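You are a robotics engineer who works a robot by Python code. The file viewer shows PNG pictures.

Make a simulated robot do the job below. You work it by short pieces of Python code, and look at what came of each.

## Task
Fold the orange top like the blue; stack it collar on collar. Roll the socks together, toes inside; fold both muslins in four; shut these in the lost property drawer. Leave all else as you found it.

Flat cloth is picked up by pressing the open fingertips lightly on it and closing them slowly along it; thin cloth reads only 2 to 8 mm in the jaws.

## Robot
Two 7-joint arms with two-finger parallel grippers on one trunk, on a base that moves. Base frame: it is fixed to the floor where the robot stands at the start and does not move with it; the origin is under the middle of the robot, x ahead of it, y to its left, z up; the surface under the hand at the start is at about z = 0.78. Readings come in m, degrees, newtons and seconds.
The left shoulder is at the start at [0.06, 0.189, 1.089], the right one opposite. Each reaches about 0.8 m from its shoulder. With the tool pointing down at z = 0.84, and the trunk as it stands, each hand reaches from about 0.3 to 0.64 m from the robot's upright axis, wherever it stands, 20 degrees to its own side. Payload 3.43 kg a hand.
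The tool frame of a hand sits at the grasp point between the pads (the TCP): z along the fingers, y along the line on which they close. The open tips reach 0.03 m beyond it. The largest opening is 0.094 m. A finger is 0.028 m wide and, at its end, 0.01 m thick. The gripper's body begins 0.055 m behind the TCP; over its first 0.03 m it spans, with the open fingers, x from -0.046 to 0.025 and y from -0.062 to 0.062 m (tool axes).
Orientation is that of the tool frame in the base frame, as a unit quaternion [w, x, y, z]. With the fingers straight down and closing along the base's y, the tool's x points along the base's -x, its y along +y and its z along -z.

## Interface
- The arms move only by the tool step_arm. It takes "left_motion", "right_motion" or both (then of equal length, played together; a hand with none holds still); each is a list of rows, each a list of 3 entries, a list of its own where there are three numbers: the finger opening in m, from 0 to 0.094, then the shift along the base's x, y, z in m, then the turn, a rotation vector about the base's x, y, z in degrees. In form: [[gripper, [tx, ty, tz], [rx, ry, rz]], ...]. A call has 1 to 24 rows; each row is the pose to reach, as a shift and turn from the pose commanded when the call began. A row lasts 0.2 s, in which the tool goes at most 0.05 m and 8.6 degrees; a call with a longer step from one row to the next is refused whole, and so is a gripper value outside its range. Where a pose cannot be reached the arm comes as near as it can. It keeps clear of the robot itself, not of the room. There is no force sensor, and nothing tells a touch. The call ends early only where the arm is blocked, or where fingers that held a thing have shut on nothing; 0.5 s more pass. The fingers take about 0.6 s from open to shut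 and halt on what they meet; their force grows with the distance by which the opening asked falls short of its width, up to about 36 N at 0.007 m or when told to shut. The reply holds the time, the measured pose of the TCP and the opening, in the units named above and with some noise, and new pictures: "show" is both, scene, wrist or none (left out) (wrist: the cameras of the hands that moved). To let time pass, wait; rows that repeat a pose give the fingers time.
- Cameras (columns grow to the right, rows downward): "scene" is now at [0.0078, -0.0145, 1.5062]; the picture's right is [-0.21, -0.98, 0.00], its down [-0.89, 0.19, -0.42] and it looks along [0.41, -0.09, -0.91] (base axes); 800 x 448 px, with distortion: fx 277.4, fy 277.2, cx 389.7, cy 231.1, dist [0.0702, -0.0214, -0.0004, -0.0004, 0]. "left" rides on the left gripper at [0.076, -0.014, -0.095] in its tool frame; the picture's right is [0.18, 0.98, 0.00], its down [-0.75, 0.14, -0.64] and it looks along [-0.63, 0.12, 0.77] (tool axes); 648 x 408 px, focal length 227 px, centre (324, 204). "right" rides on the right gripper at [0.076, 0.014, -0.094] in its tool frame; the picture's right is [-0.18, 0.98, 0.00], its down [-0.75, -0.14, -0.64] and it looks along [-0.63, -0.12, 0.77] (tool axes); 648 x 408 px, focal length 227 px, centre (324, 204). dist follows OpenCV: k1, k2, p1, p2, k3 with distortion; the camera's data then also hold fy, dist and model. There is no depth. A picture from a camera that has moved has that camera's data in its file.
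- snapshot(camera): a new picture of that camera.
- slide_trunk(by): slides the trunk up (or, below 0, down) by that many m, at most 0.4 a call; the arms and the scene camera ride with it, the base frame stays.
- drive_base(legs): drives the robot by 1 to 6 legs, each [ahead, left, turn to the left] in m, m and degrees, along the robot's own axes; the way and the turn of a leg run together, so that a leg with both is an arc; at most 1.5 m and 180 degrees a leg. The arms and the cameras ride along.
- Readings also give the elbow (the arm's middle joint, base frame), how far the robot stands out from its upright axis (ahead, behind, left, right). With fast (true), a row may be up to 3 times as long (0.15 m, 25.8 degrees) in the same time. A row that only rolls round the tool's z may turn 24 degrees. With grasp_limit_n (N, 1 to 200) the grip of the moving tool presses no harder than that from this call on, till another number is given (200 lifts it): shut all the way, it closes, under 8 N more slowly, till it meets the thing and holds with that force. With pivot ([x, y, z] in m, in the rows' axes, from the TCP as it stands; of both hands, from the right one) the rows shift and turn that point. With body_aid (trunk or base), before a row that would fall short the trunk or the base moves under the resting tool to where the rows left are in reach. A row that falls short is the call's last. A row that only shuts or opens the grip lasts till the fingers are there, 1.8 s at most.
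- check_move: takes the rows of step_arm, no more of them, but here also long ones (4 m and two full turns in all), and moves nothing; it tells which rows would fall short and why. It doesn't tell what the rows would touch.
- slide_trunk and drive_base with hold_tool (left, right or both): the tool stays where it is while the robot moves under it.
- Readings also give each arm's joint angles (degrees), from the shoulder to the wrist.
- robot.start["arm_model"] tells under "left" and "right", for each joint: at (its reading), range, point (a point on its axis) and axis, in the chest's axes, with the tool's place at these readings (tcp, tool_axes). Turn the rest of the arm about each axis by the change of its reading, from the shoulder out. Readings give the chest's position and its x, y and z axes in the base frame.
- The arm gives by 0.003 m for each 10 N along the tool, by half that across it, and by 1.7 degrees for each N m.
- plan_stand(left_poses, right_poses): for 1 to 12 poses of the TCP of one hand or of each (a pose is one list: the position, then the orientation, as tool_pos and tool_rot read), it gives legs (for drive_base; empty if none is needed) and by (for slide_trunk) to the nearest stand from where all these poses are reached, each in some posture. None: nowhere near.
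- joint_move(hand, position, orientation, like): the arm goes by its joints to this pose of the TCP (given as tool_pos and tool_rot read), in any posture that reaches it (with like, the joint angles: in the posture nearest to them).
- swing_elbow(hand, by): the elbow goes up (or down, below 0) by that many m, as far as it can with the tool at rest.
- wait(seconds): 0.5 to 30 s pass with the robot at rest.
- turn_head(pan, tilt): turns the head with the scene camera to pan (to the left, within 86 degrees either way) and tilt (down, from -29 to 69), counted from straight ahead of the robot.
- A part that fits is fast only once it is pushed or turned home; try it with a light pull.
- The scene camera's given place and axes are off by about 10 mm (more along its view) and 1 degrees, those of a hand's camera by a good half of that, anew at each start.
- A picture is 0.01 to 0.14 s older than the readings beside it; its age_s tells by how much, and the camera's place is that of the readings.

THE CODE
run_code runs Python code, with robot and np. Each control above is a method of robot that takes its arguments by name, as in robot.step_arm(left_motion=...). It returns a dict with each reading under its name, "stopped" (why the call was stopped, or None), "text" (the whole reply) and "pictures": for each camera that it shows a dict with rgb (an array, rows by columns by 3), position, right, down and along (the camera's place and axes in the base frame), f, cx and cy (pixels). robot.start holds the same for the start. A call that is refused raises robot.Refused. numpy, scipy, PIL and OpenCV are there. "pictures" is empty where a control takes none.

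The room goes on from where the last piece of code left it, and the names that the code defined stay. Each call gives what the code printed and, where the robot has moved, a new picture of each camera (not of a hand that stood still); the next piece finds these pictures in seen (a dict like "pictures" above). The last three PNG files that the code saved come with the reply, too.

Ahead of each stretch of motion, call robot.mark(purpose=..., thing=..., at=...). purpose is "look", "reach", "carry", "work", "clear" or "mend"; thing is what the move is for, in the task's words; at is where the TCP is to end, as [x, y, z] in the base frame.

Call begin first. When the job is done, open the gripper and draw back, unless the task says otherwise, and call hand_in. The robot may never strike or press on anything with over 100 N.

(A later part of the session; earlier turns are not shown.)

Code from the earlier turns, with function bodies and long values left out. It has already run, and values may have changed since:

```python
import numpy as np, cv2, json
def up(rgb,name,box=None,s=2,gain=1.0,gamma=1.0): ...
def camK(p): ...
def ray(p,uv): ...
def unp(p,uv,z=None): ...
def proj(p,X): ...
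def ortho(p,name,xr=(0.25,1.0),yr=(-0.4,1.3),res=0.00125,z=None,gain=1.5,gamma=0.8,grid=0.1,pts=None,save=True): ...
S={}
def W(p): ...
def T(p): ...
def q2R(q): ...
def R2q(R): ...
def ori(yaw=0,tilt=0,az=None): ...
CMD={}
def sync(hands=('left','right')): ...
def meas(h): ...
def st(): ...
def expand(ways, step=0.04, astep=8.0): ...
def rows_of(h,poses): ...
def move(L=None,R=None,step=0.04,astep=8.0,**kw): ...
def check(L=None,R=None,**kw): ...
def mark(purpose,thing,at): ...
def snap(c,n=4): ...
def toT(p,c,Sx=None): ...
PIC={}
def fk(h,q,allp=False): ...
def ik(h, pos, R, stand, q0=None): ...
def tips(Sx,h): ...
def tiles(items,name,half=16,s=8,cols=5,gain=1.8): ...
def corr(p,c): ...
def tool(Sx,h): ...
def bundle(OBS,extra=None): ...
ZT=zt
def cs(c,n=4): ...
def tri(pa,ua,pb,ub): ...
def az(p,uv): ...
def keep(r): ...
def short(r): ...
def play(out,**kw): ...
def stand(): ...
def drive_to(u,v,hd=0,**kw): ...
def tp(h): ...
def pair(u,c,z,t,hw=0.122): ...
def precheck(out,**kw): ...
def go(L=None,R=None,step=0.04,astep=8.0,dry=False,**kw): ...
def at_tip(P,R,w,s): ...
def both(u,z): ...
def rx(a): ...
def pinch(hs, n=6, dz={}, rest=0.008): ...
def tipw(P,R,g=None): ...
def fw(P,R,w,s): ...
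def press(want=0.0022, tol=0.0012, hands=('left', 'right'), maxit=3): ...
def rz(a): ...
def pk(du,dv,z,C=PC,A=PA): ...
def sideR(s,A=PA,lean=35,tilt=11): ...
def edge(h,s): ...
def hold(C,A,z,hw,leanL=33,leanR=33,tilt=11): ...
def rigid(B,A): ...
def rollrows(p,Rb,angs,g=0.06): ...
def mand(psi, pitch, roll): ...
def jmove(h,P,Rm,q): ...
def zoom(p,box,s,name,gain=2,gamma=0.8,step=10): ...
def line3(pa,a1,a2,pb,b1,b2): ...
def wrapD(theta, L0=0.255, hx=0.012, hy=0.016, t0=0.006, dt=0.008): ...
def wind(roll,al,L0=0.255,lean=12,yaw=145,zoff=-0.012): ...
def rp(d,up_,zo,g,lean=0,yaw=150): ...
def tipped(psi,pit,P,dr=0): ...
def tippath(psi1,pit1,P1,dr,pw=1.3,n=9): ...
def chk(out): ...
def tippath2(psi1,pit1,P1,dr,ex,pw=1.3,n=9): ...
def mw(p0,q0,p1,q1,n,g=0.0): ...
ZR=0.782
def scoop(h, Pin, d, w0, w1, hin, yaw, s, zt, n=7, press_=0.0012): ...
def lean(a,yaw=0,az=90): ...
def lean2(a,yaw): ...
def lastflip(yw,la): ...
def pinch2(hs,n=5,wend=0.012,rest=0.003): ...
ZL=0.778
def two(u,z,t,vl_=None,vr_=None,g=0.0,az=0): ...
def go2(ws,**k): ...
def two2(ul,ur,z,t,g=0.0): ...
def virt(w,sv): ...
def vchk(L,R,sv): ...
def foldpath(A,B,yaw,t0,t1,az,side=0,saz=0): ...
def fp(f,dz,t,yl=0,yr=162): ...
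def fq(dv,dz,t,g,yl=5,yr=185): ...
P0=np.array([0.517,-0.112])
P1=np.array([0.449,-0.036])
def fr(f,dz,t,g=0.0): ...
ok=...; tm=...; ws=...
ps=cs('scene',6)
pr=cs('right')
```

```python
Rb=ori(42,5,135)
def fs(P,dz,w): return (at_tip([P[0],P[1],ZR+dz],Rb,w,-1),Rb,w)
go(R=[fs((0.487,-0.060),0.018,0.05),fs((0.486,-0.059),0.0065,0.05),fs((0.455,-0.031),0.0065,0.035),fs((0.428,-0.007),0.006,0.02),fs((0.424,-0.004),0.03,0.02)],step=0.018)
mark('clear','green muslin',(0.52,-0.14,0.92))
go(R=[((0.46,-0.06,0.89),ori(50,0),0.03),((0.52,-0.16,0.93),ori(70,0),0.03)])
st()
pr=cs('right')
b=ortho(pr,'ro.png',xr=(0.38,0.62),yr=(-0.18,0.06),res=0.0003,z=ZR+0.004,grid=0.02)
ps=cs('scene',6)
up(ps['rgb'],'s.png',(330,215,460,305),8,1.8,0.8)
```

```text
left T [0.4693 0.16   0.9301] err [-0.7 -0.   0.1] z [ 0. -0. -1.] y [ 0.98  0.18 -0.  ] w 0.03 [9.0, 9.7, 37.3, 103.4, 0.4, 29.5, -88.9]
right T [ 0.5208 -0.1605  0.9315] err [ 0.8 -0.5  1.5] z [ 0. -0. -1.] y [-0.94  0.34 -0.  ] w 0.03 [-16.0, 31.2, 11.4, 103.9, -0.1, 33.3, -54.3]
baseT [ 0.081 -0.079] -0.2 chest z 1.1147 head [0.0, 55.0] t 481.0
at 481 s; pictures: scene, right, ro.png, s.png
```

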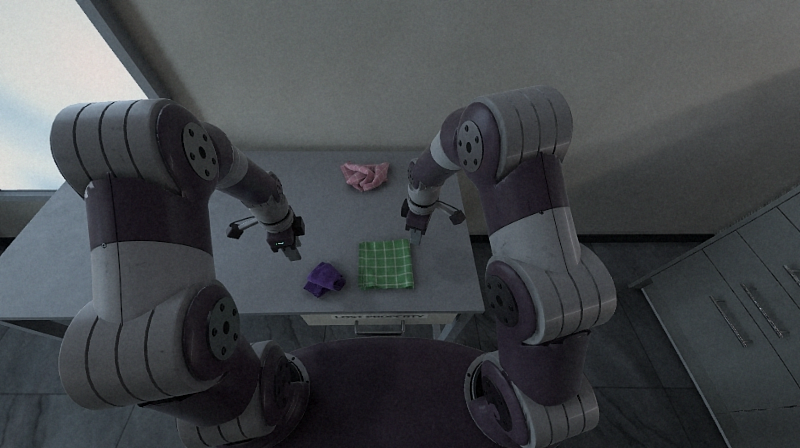

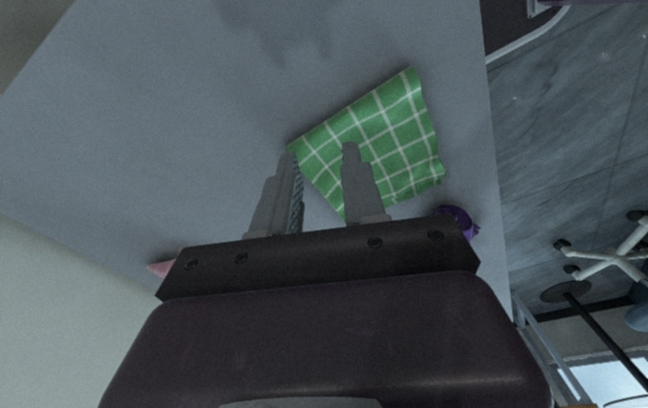

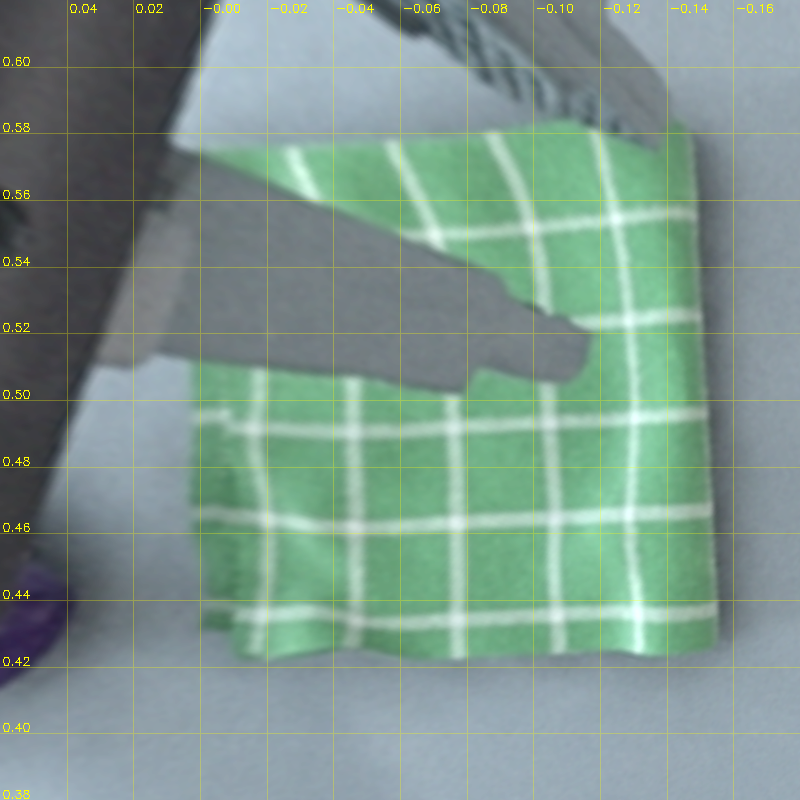

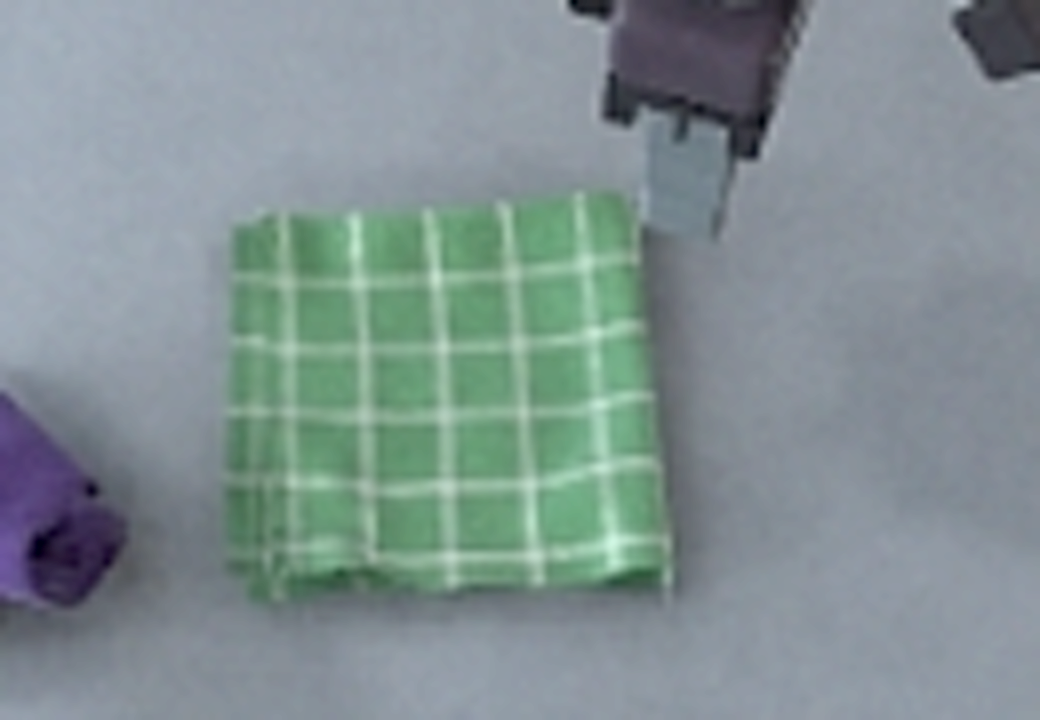

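```python
ps=cs('scene',10)
ortho(ps,'so.png',xr=(0.74,1.0),yr=(-0.14,0.16),res=0.0003,z=ZT+0.005,grid=0.05,gain=1.7)
p=PIC['pinkL']
print(p['position'] if 'position' in p else p.keys())
uv=proj(p,np.array([[0.87,0.01,0.79]]))[0]; print(uv)
up(p['rgb'],'l.png',(max(0,int(uv[0])-100),max(0,int(uv[1])-75),min(648,int(uv[0])+100),min(408,int(uv[1])+75)),6,1.6,0.8)
ortho(p,'lo.png',xr=(0.74,1.0),yr=(-0.14,0.16),res=0.0003,z=ZL+0.005,grid=0.05,gain=1.7)
```

```text
[0.76314071 0.03178683 1.01535403]
[289.14762882 101.40949404]
at 481 s; pictures: so.png, l.png, lo.png
```

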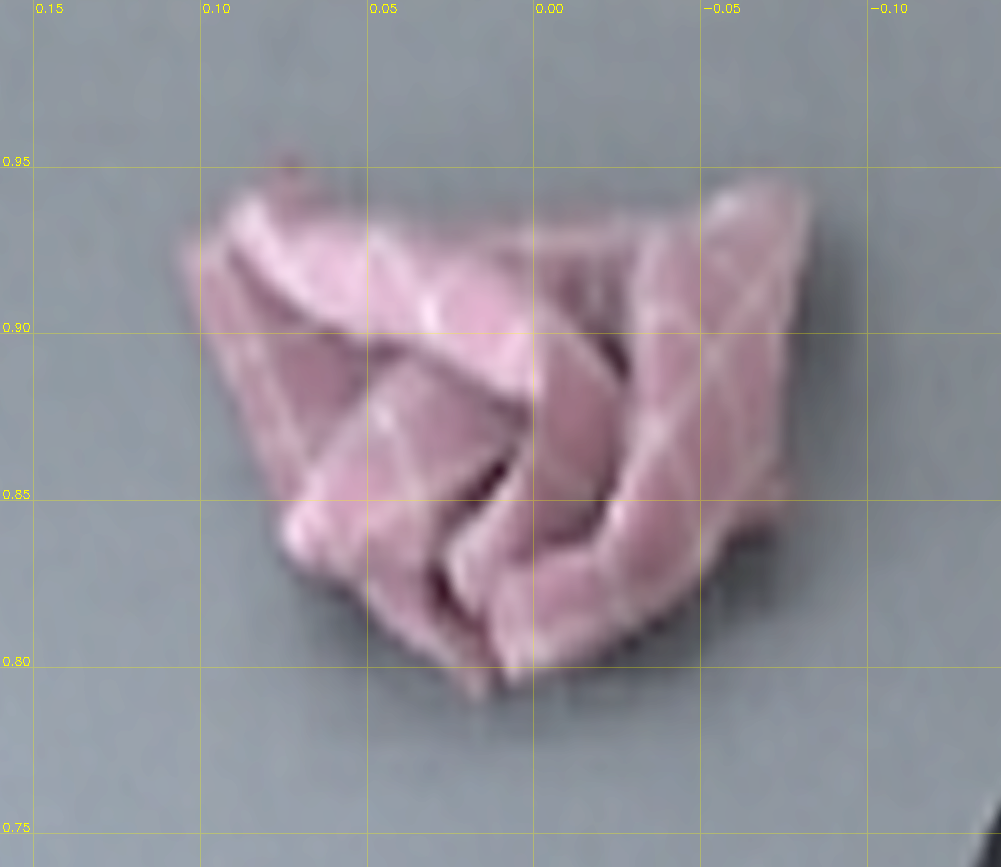

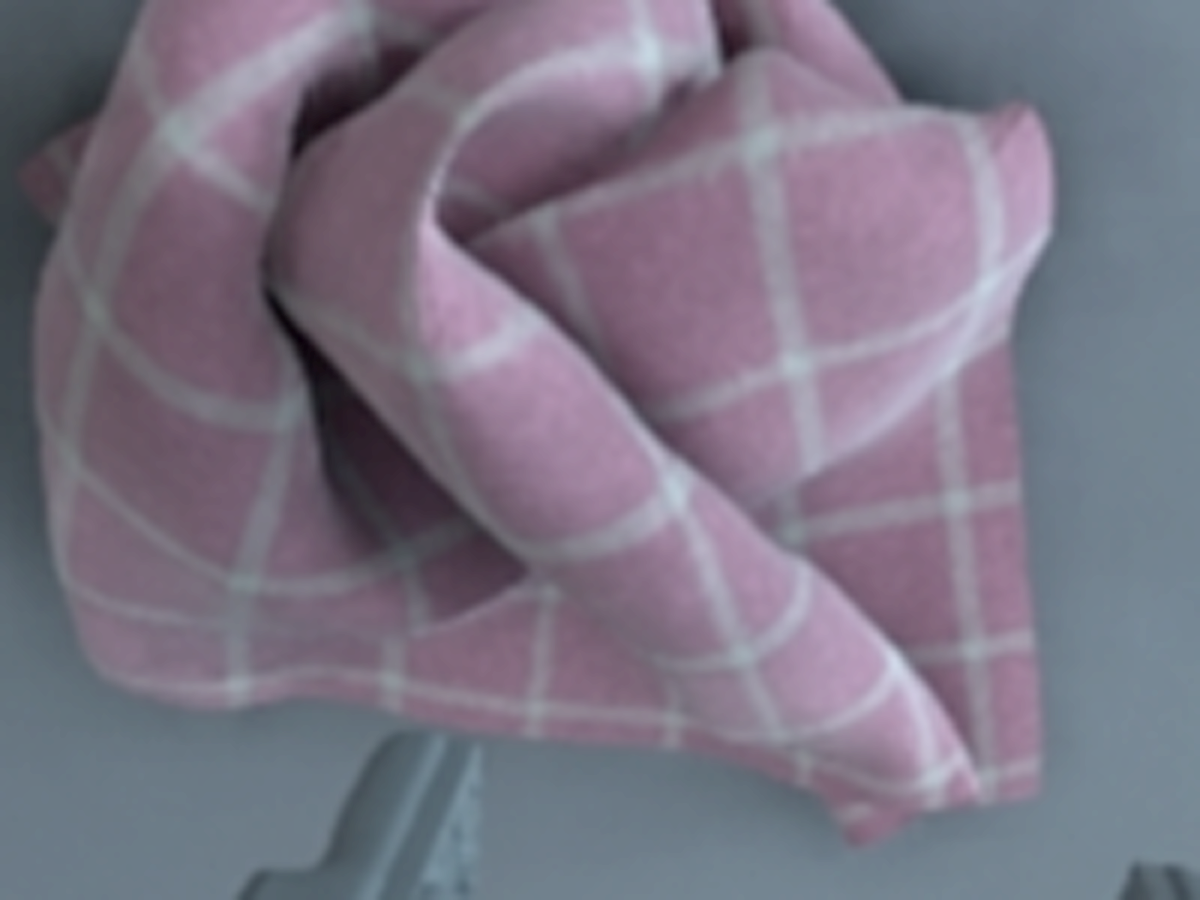

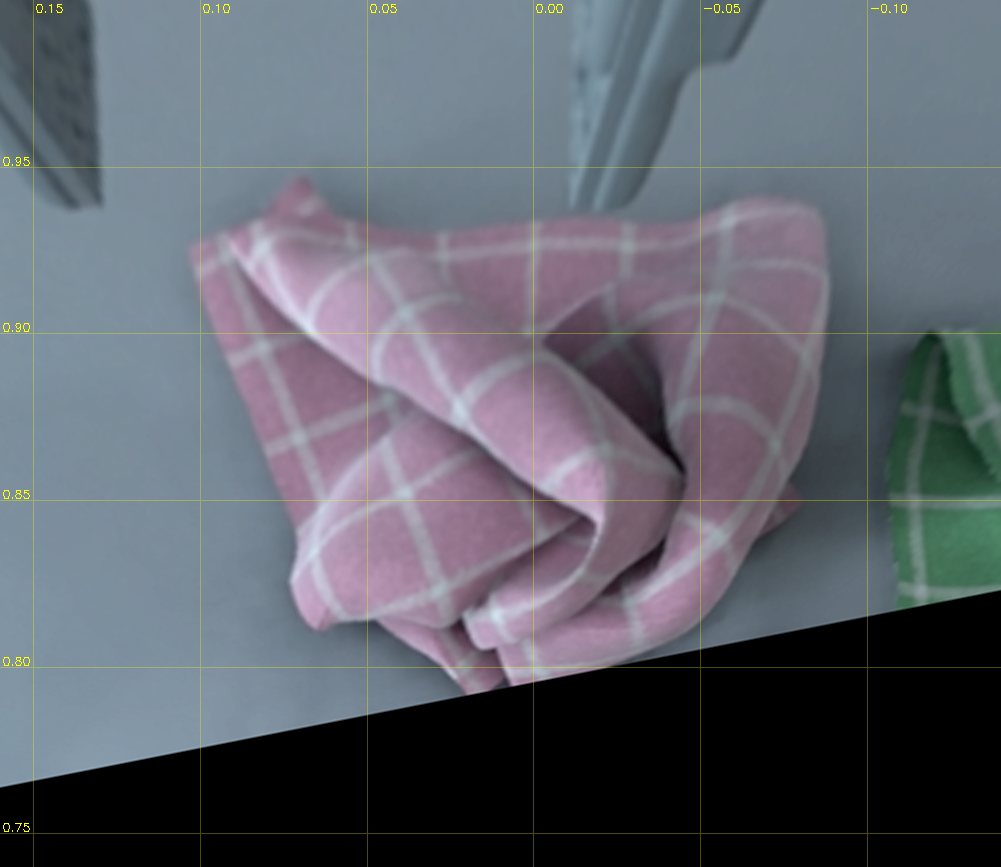

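```python
mark('reach','pink muslin',(0.88,0.09,0.90))
r=keep(robot.drive_base(legs=[[0.025,0.082,0.0],[0.195,0.0,0.0]])); sync()
print(r['text'][:300]); st()
L=[((0.86,0.06,0.90),ori(-60,0),0.03)]
R=[((0.84,-0.10,0.91),ori(50,0),0.03)]
print(go(L=L,R=R,dry=True))
```

```text
time_s: 483.7
left_tool_pos: [0.7108, 0.1849, 0.9296]
left_tool_rot: [-0.001, 0.674, 0.738, -0.001]
left_width: 0.03
left_joint angles: [8.9, 9.8, 37.3, 103.4, 0.1, 29.5, -89.0]
left_elbow: [0.5451, 0.173, 1.354]
right_tool_pos: [0.7359, -0.1391, 0.9305]
right_tool_rot: [-0.001, -0.542, 0.841, 0.0]

left T [0.6933 0.2425 0.9296] err [0. 0. 0.] z [-0. -0. -1.] y [ 0.99  0.17 -0.  ] w 0.03 [8.9, 9.8, 37.3, 103.4, 0.1, 29.5, -89.0]
right T [ 0.7448 -0.0783  0.9305] err [0. 0. 0.] z [-0. -0. -1.] y [-0.94  0.34  0.  ] w 0.03 [-16.0, 31.3, 11.5, 104.0, -0.2, 33.2, -54.2]
baseT [0.306 0.   ] 0.1 chest z 1.1148 head [0.0, 55.0] t 483.7
ok
True
at 484 s; pictures: scene, right, left
```

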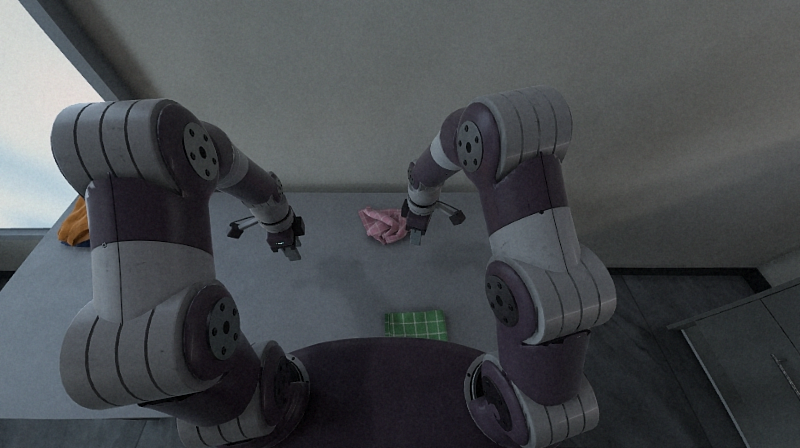

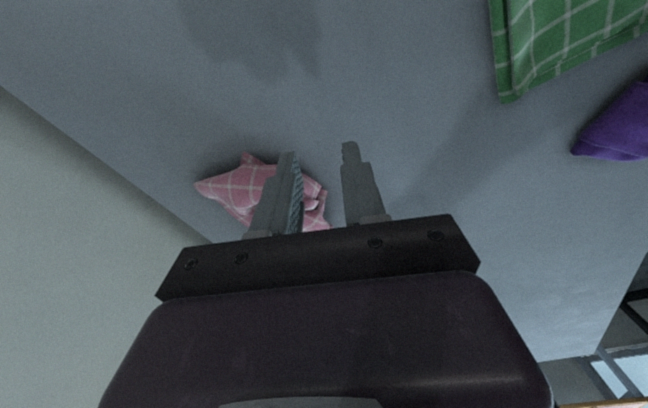

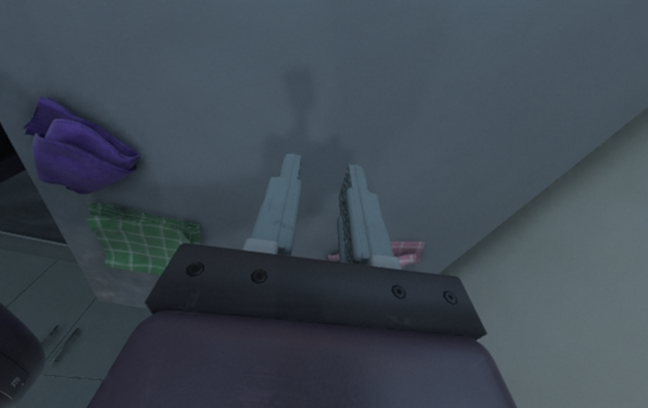

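```python
L=[((0.895,0.075,0.875),ori(-85,3,0),0.04)]
R=[((0.86,-0.075,0.875),ori(75,0),0.04)]
go(L=L,R=R)
st()
pl=cs('left'); pr=cs('right'); PIC['pk1L']=pl; PIC['pk1R']=pr
up(pl['rgb'],'l.png',(174,60,474,270),4,1.6,0.8)
up(pr['rgb'],'r.png',(174,60,474,270),4,1.6,0.8)
ortho(pl,'lo.png',xr=(0.76,1.0),yr=(-0.06,0.16),res=0.0003,z=ZL+0.002,grid=0.02,gain=1.7)
```

```text
left T [0.8945 0.0748 0.8752] err [-0.5 -0.2  0.2] z [ 0.06  0.   -1.  ] y [0.99 0.09 0.06] w 0.0389 [-12.7, 55.3, 18.1, 53.8, -1.1, 49.6, -71.5]
right T [ 0.8592 -0.075   0.875 ] err [-0.8 -0.   0. ] z [ 0. -0. -1.] y [-0.97  0.26 -0.  ] w 0.04 [-12.8, 56.4, 4.9, 73.6, -0.2, 44.7, -62.3]
baseT [0.306 0.   ] 0.1 chest z 1.1148 head [0.0, 55.0] t 486.8
at 487 s; pictures: scene, right, left, l.png, r.png, lo.png
```

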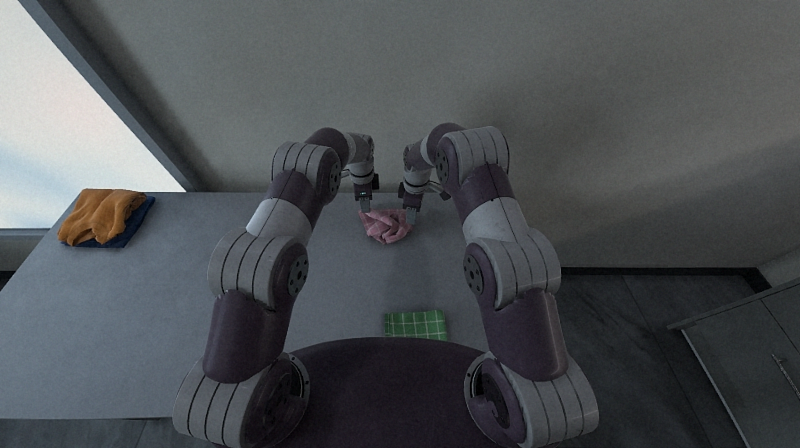

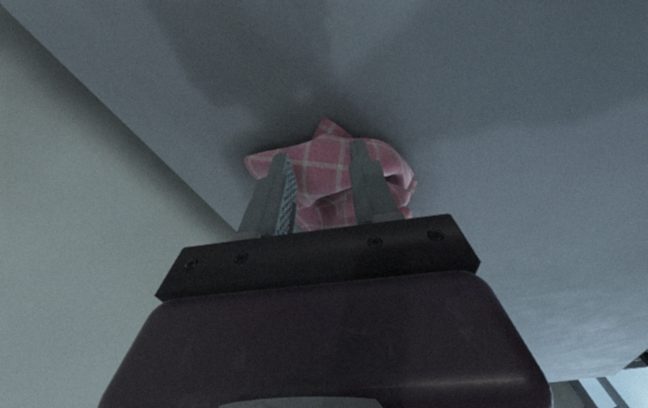

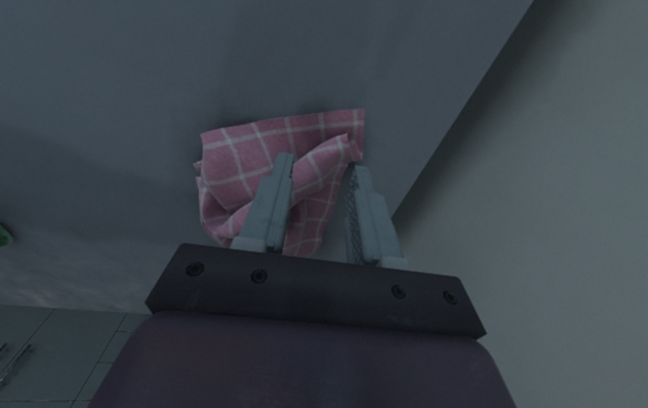

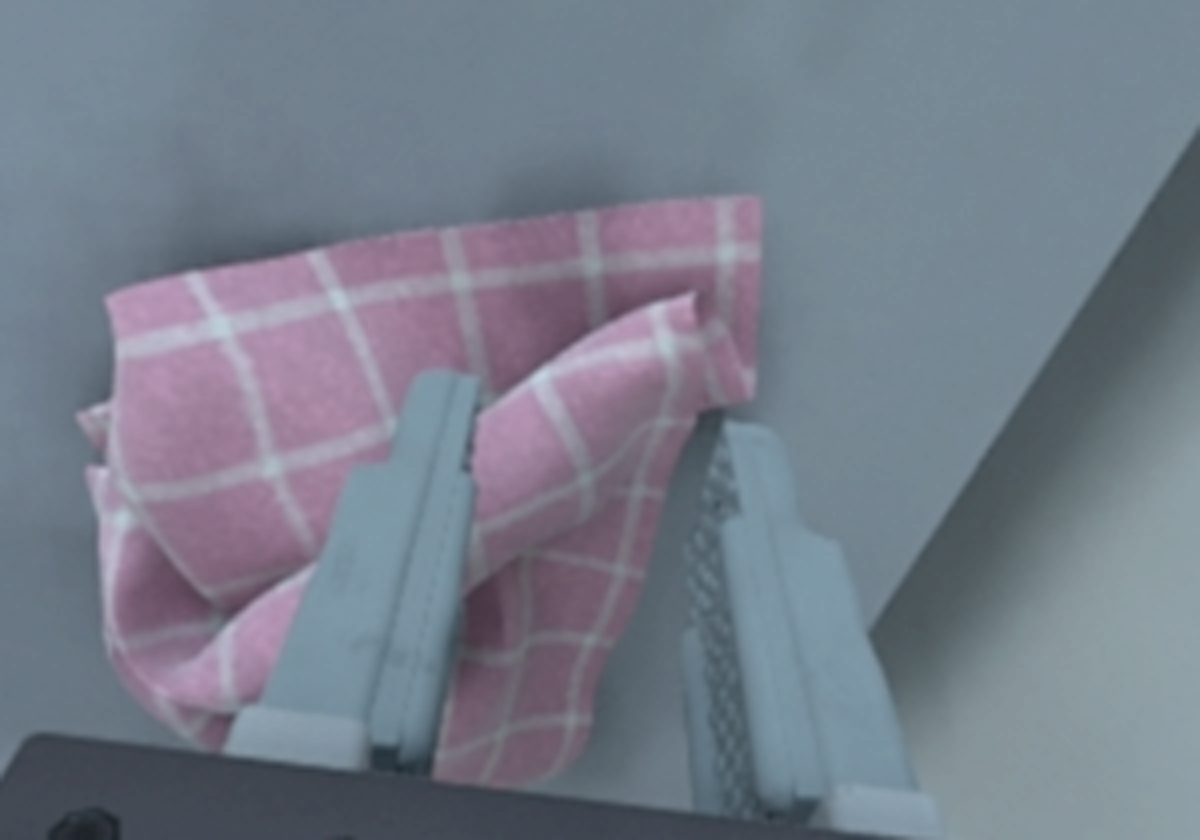

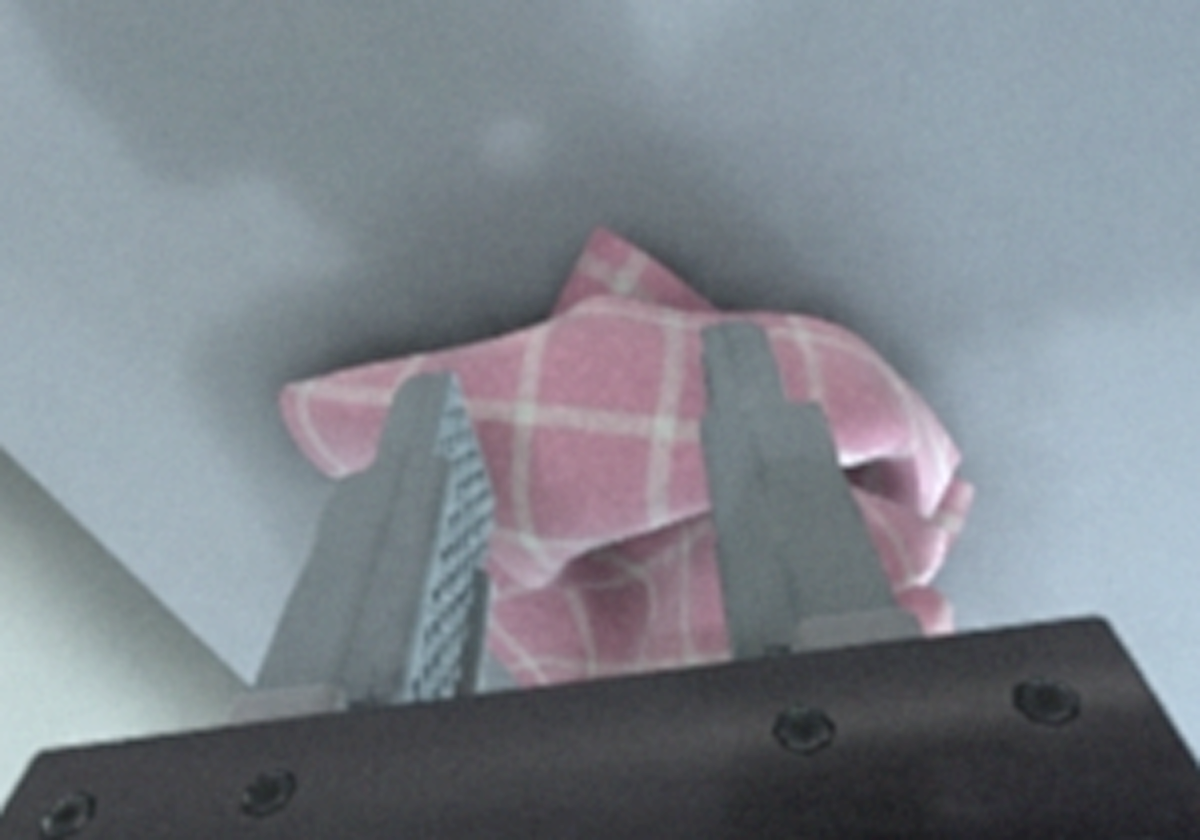

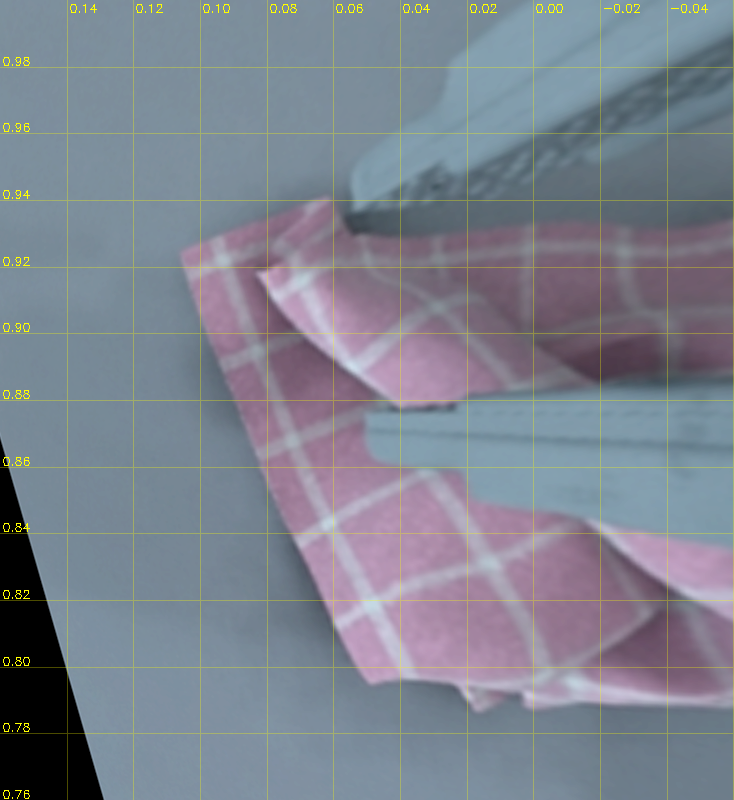

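```python
ortho(pr,'ro.png',xr=(0.78,0.96),yr=(-0.13,0.03),res=0.00025,z=ZR+0.001,grid=0.02,gain=1.7)
# heights of the overhanging bits by triangulation
def px(p,name,box,s,x,y): return np.array([box[0]+x/s,box[1]+y/s])
ps=cs('scene',8)
ortho(ps,'so.png',xr=(0.74,1.0),yr=(-0.14,0.16),res=0.0003,z=ZT+0.002,grid=0.02,gain=1.7)
```

```text
at 487 s; pictures: ro.png, so.png
```

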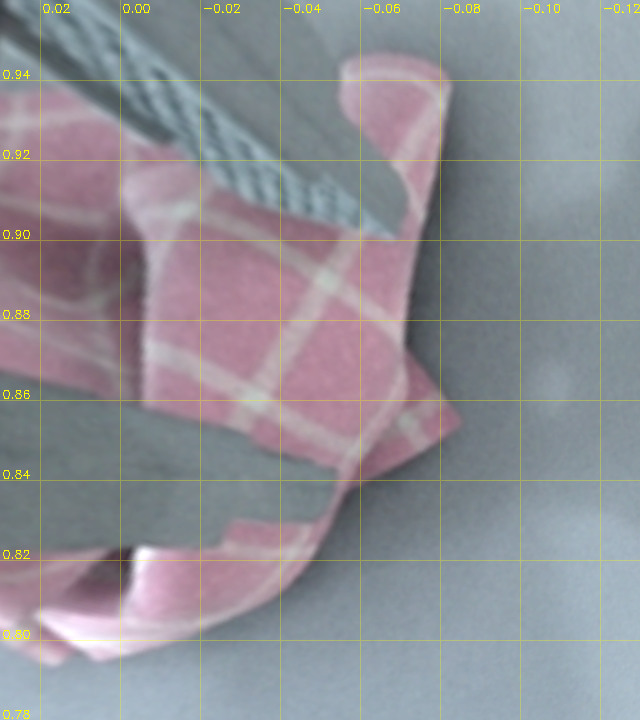

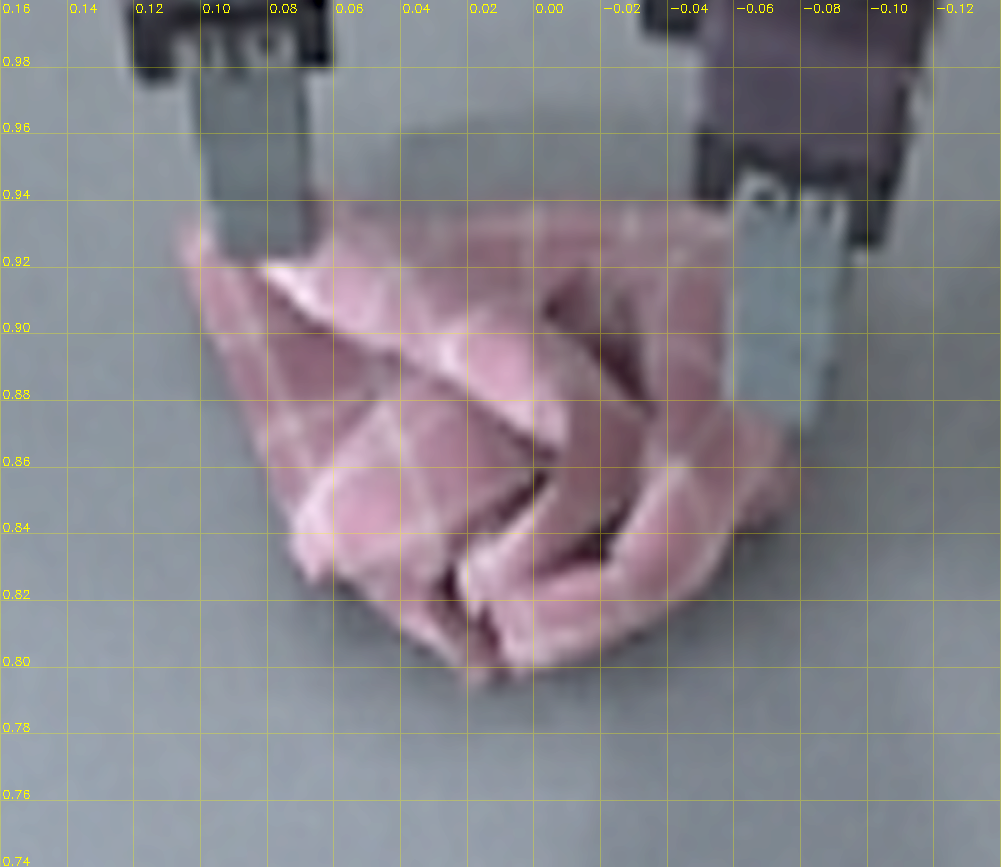

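```python
mark('reach','pink muslin',(0.914,0.097,0.808))
RL_=ori(-68,1.5,112); RR_=ori(90,1.5,-90)
n_=np.array([0.375,-0.927]); cL=np.array([0.9145,0.0974]); cR=np.array([0.855,-0.0825])
L=[tipw([*(cL-0.022*n_),ZL+0.03],RL_,0.0),tipw([*(cL-0.016*n_),ZL+0.009],RL_,0.0),tipw([*cL,ZL+0.003],RL_,0.0),tipw([*cL,ZL-0.001],RL_,0.0)]
R=[tipw([0.855,-0.106,ZR+0.03],RR_,0.0),tipw([0.855,-0.100,ZR+0.009],RR_,0.0),tipw([*cR,ZR+0.003],RR_,0.0),tipw([*cR,ZR-0.001],RR_,0.0)]
go(L=L,R=R,step=0.025)
press(0.002,0.0012)
st()
pl=cs('left'); pr=cs('right')
up(pl['rgb'],'l.png',(174,60,474,270),4,1.6,0.8)
up(pr['rgb'],'r.png',(174,60,474,270),4,1.6,0.8)
```

```text
press {'left': (np.float64(0.8083), np.float64(1.3)), 'right': (np.float64(0.8143), np.float64(3.3))}
left T [0.9136 0.0971 0.8083] err [-1.2  0.4  1.3] z [-0.01  0.03 -1.  ] y [0.93 0.37 0.  ] w 0.0 [-10.3, 77.1, 3.7, 44.4, -1.8, 55.4, -56.9]
right T [ 0.8552 -0.0811  0.8143] err [0.2 0.6 3.3] z [ 0.   -0.02 -1.  ] y [-1.  0. -0.] w 0.0 [-12.8, 63.1, 7.3, 70.4, -2.2, 39.2, -75.4]
baseT [0.306 0.   ] 0.1 chest z 1.1148 head [0.0, 55.0] t 488.4
at 488 s; pictures: scene, right, left, l.png, r.png
```

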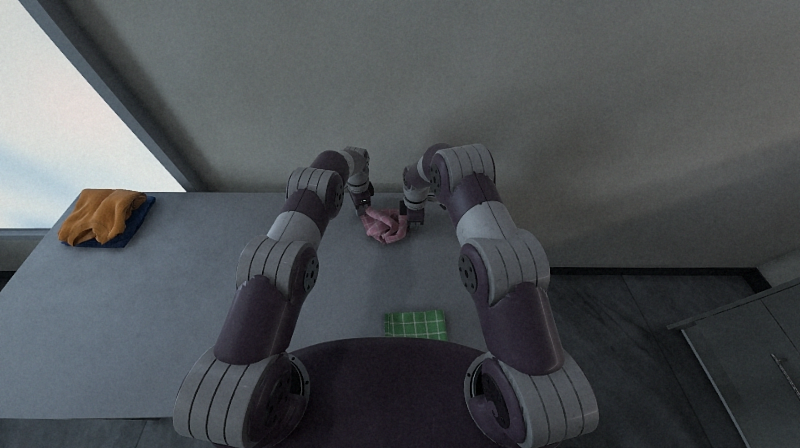

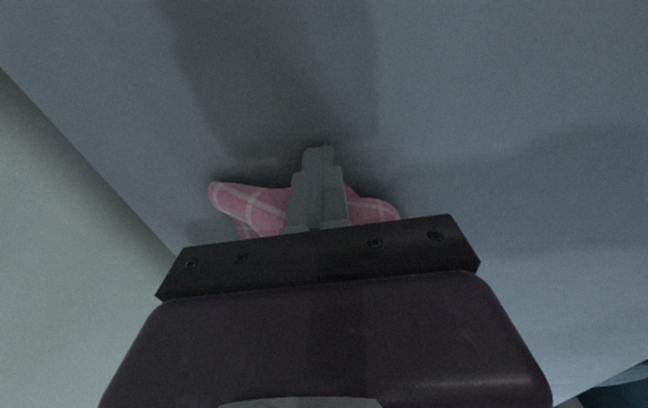

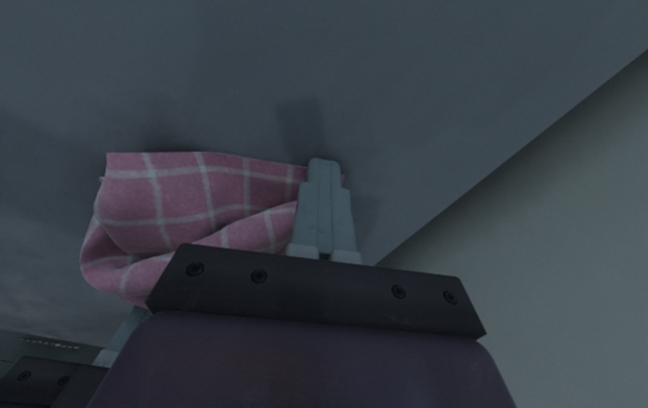

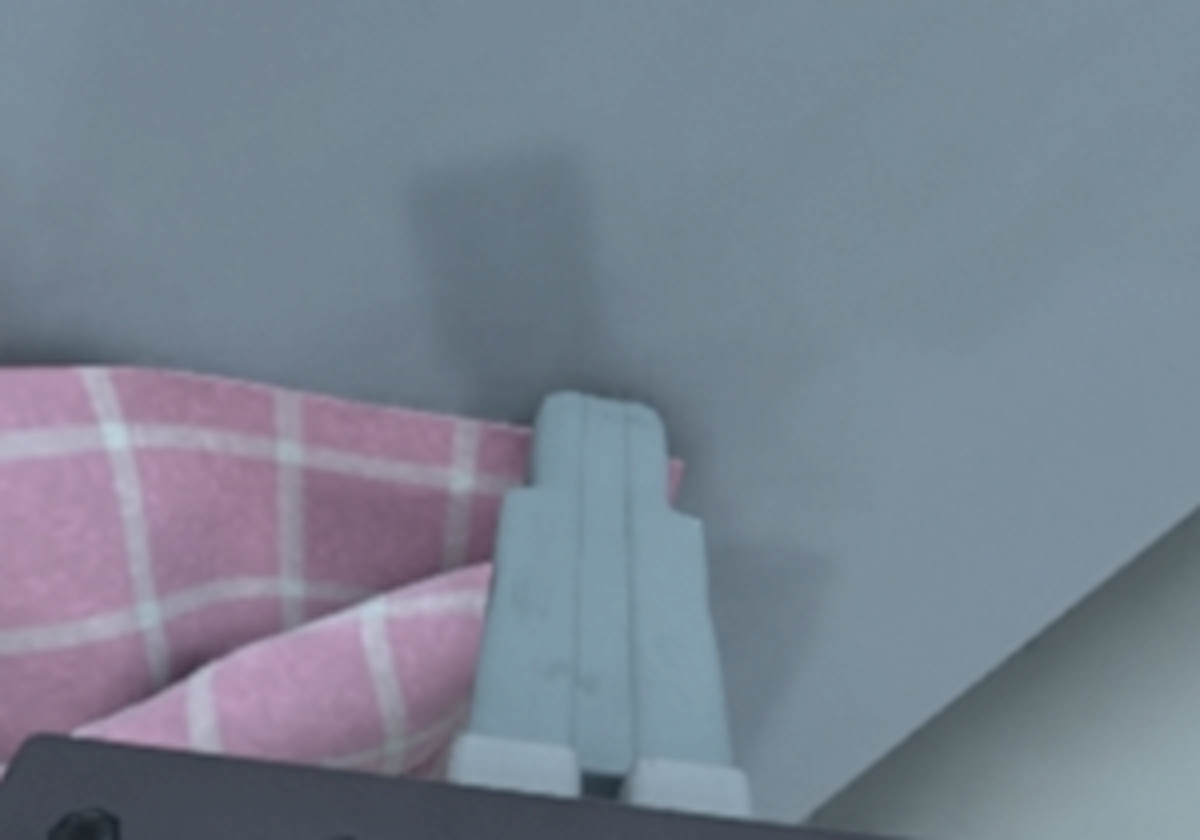

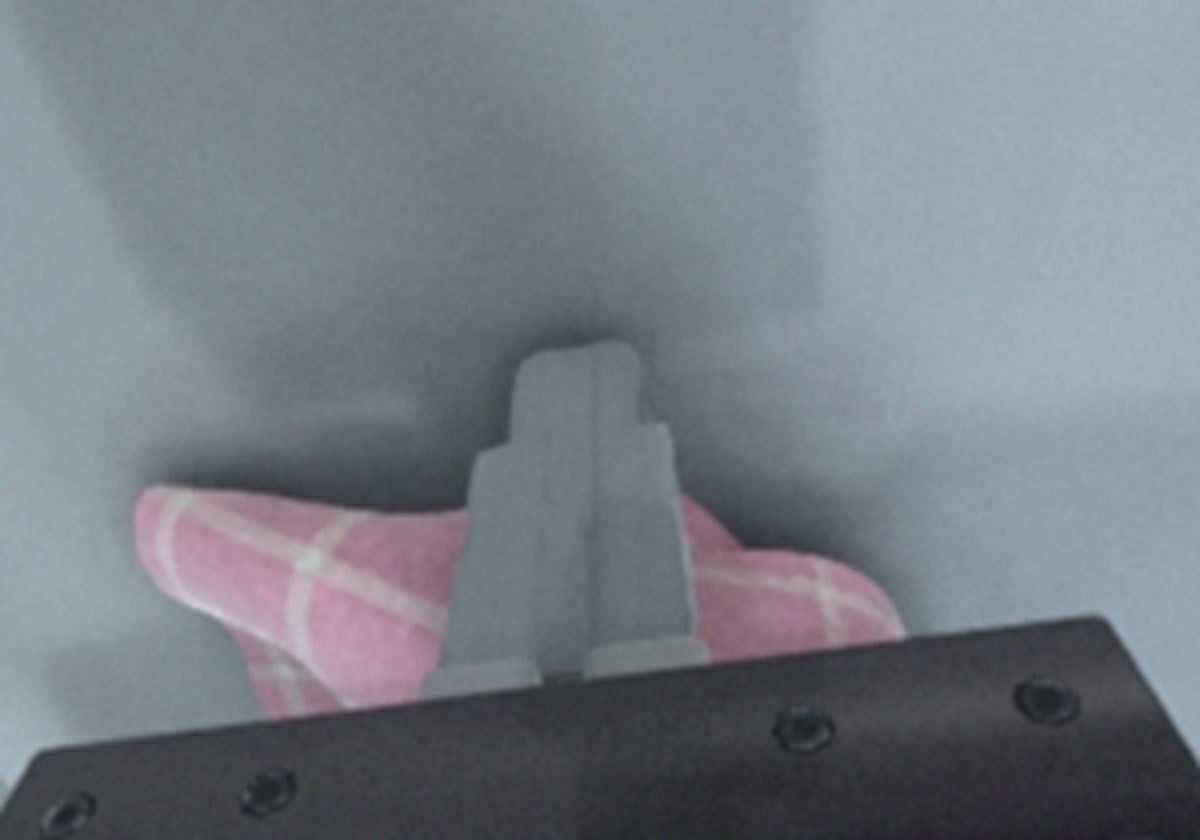

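```python
mark('work','pink muslin',(0.888,0.14,0.808))
pL=CMD['left'][0].copy(); pR=CMD['right'][0].copy()
go(L=[(pL+[-0.026,0.043,-0.0006],)],R=[(pR+[0.0,-0.052,0.0008],)],step=0.012)
go(L=[(CMD['left'][0]+[0,0,0.012],),(CMD['left'][0]+[-0.006,-0.012,0.035],None,0.026)],R=[(CMD['right'][0]+[0,0,0.012],),(CMD['right'][0]+[0,0.018,0.035],None,0.026)],step=0.03)
st()
pl=cs('left'); pr=cs('right')
ortho(pl,'lo.png',xr=(0.76,0.98),yr=(0.0,0.2),res=0.0003,z=ZL+0.001,grid=0.02,gain=1.7)
ortho(pr,'ro.png',xr=(0.76,0.98),yr=(-0.18,0.02),res=0.0003,z=ZR+0.001,grid=0.02,gain=1.7)
ps=cs('scene',8)
ortho(ps,'so.png',xr=(0.74,1.0),yr=(-0.2,0.2),res=0.0004,z=ZT+0.002,grid=0.05,gain=1.7)
```

```text
left T [0.8817 0.1281 0.8417] err [-1.1  0.4  0.3] z [-0.01  0.02 -1.  ] y [0.93 0.37 0.  ] w 0.0259 [-7.5, 60.6, 11.3, 61.4, -1.9, 47.0, -59.4]
right T [ 0.8544 -0.1151  0.8467] err [-0.6  0.6 -0.1] z [ 0.   -0.02 -1.  ] y [-1.  0. -0.] w 0.0259 [-8.8, 57.0, 7.9, 74.7, -1.9, 40.2, -79.6]
baseT [0.306 0.   ] 0.1 chest z 1.1149 head [0.0, 55.0] t 491.2
at 491 s; pictures: scene, right, left, lo.png, ro.png, so.png
```

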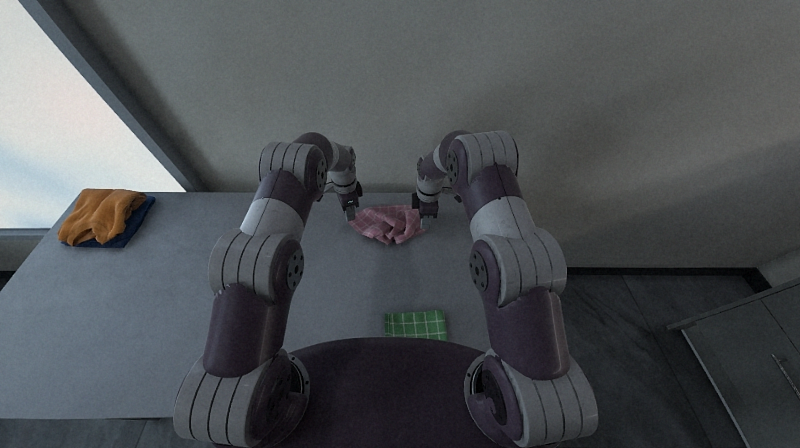

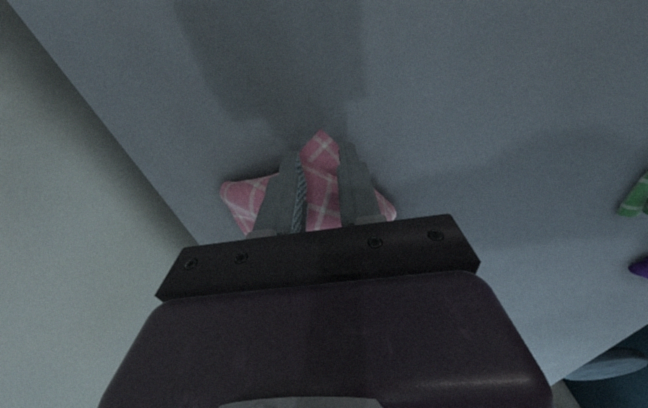

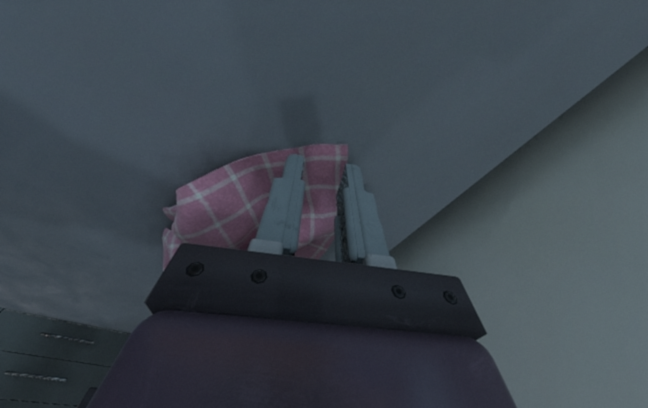

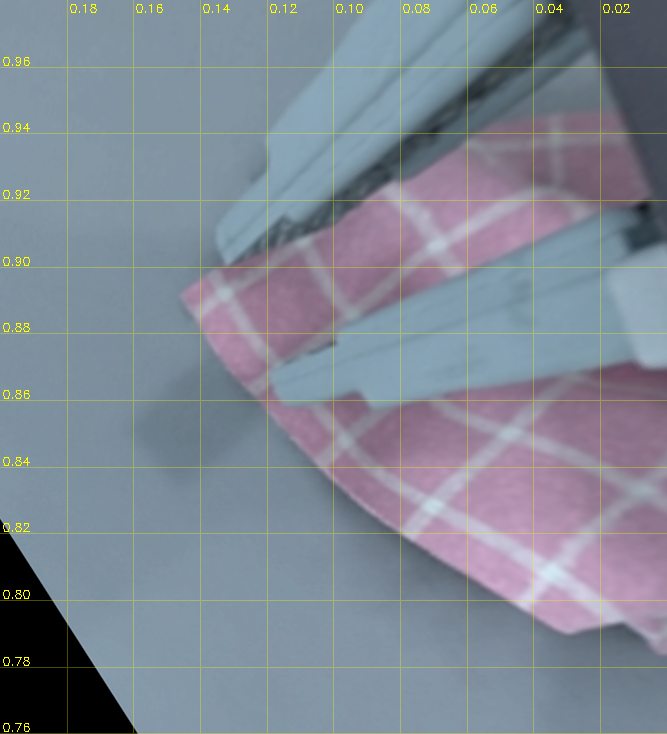

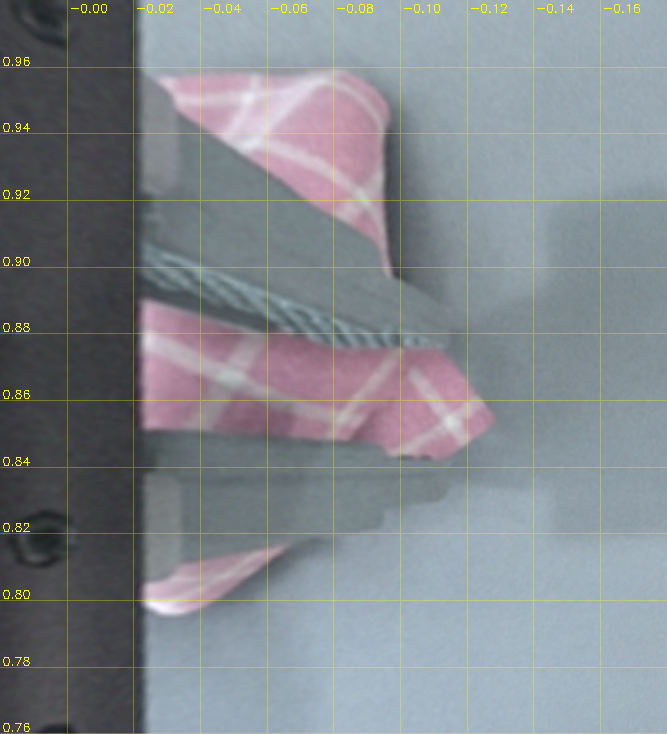

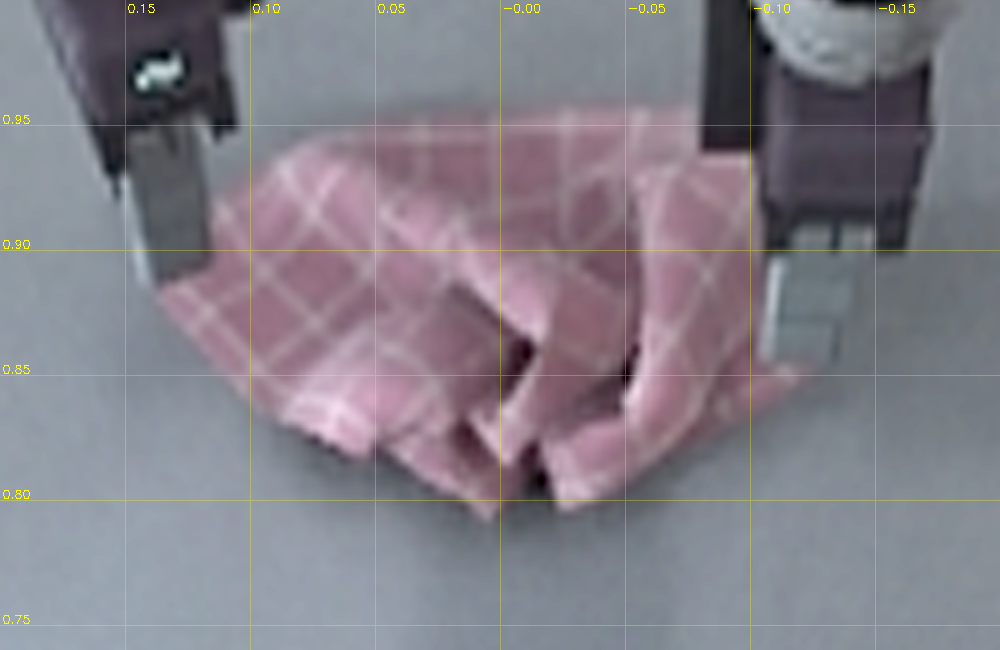

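```python
mark('reach','pink muslin',(0.885,0.118,0.808))
L=[tipw((0.8845,0.118,ZL+0.012),ori(-65,0),0.022),tipw((0.8845,0.118,ZL-0.0015),ori(-65,0),0.022)]
for t in (10,13,16,20):
    R=[tipw((0.90,-0.09,0.835),ori(90,t/2,0),0.03),tipw((0.945,-0.06,0.835),ori(90,t,0),0.04)]
    ok,tx=chk(expand({'left':L,'right':R+[]},0.03))
    ok2,_=chk(expand({'right':R+[tipw((0.955,-0.06,0.785),ori(90,t,0),0.04)]},0.03))
    if ok and ok2: break
print(t,ok,ok2)
go(L=L,R=R,step=0.03)
press(0.002,0.0012,hands=('left',))
pinch2({'left':0},3)
st()
pl=cs('left'); pr2=cs('right')
up(pl['rgb'],'l.png',(174,60,474,270),4,1.6,0.8)
up(pr2['rgb'],'r.png',(174,60,474,270),4,1.6,0.8)
ortho(pr2,'ro.png',xr=(0.80,1.0),yr=(-0.16,0.04),res=0.0003,z=ZR+0.001,grid=0.02,gain=1.7)
```

```text
10 True True
press {'left': (np.float64(0.8081), np.float64(1.6))}
left T [0.884  0.1186 0.8081] err [-0.5  0.6  1.6] z [ 0. -0. -1.] y [0.91 0.42 0.  ] w 0.0011 [-7.9, 65.4, 11.7, 58.3, 0.1, 44.3, -57.0]
right T [ 0.9388 -0.0591  0.8646] err [-1.   0.9  0.1] z [ 0.17 -0.   -0.99] y [-0.99 -0.   -0.17] w 0.04 [-13.4, 69.2, 0.7, 54.8, -3.5, 45.6, -74.6]
baseT [0.306 0.   ] 0.1 chest z 1.1149 head [0.0, 55.0] t 499.3
at 499 s; pictures: scene, right, left, l.png, r.png, ro.png
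```

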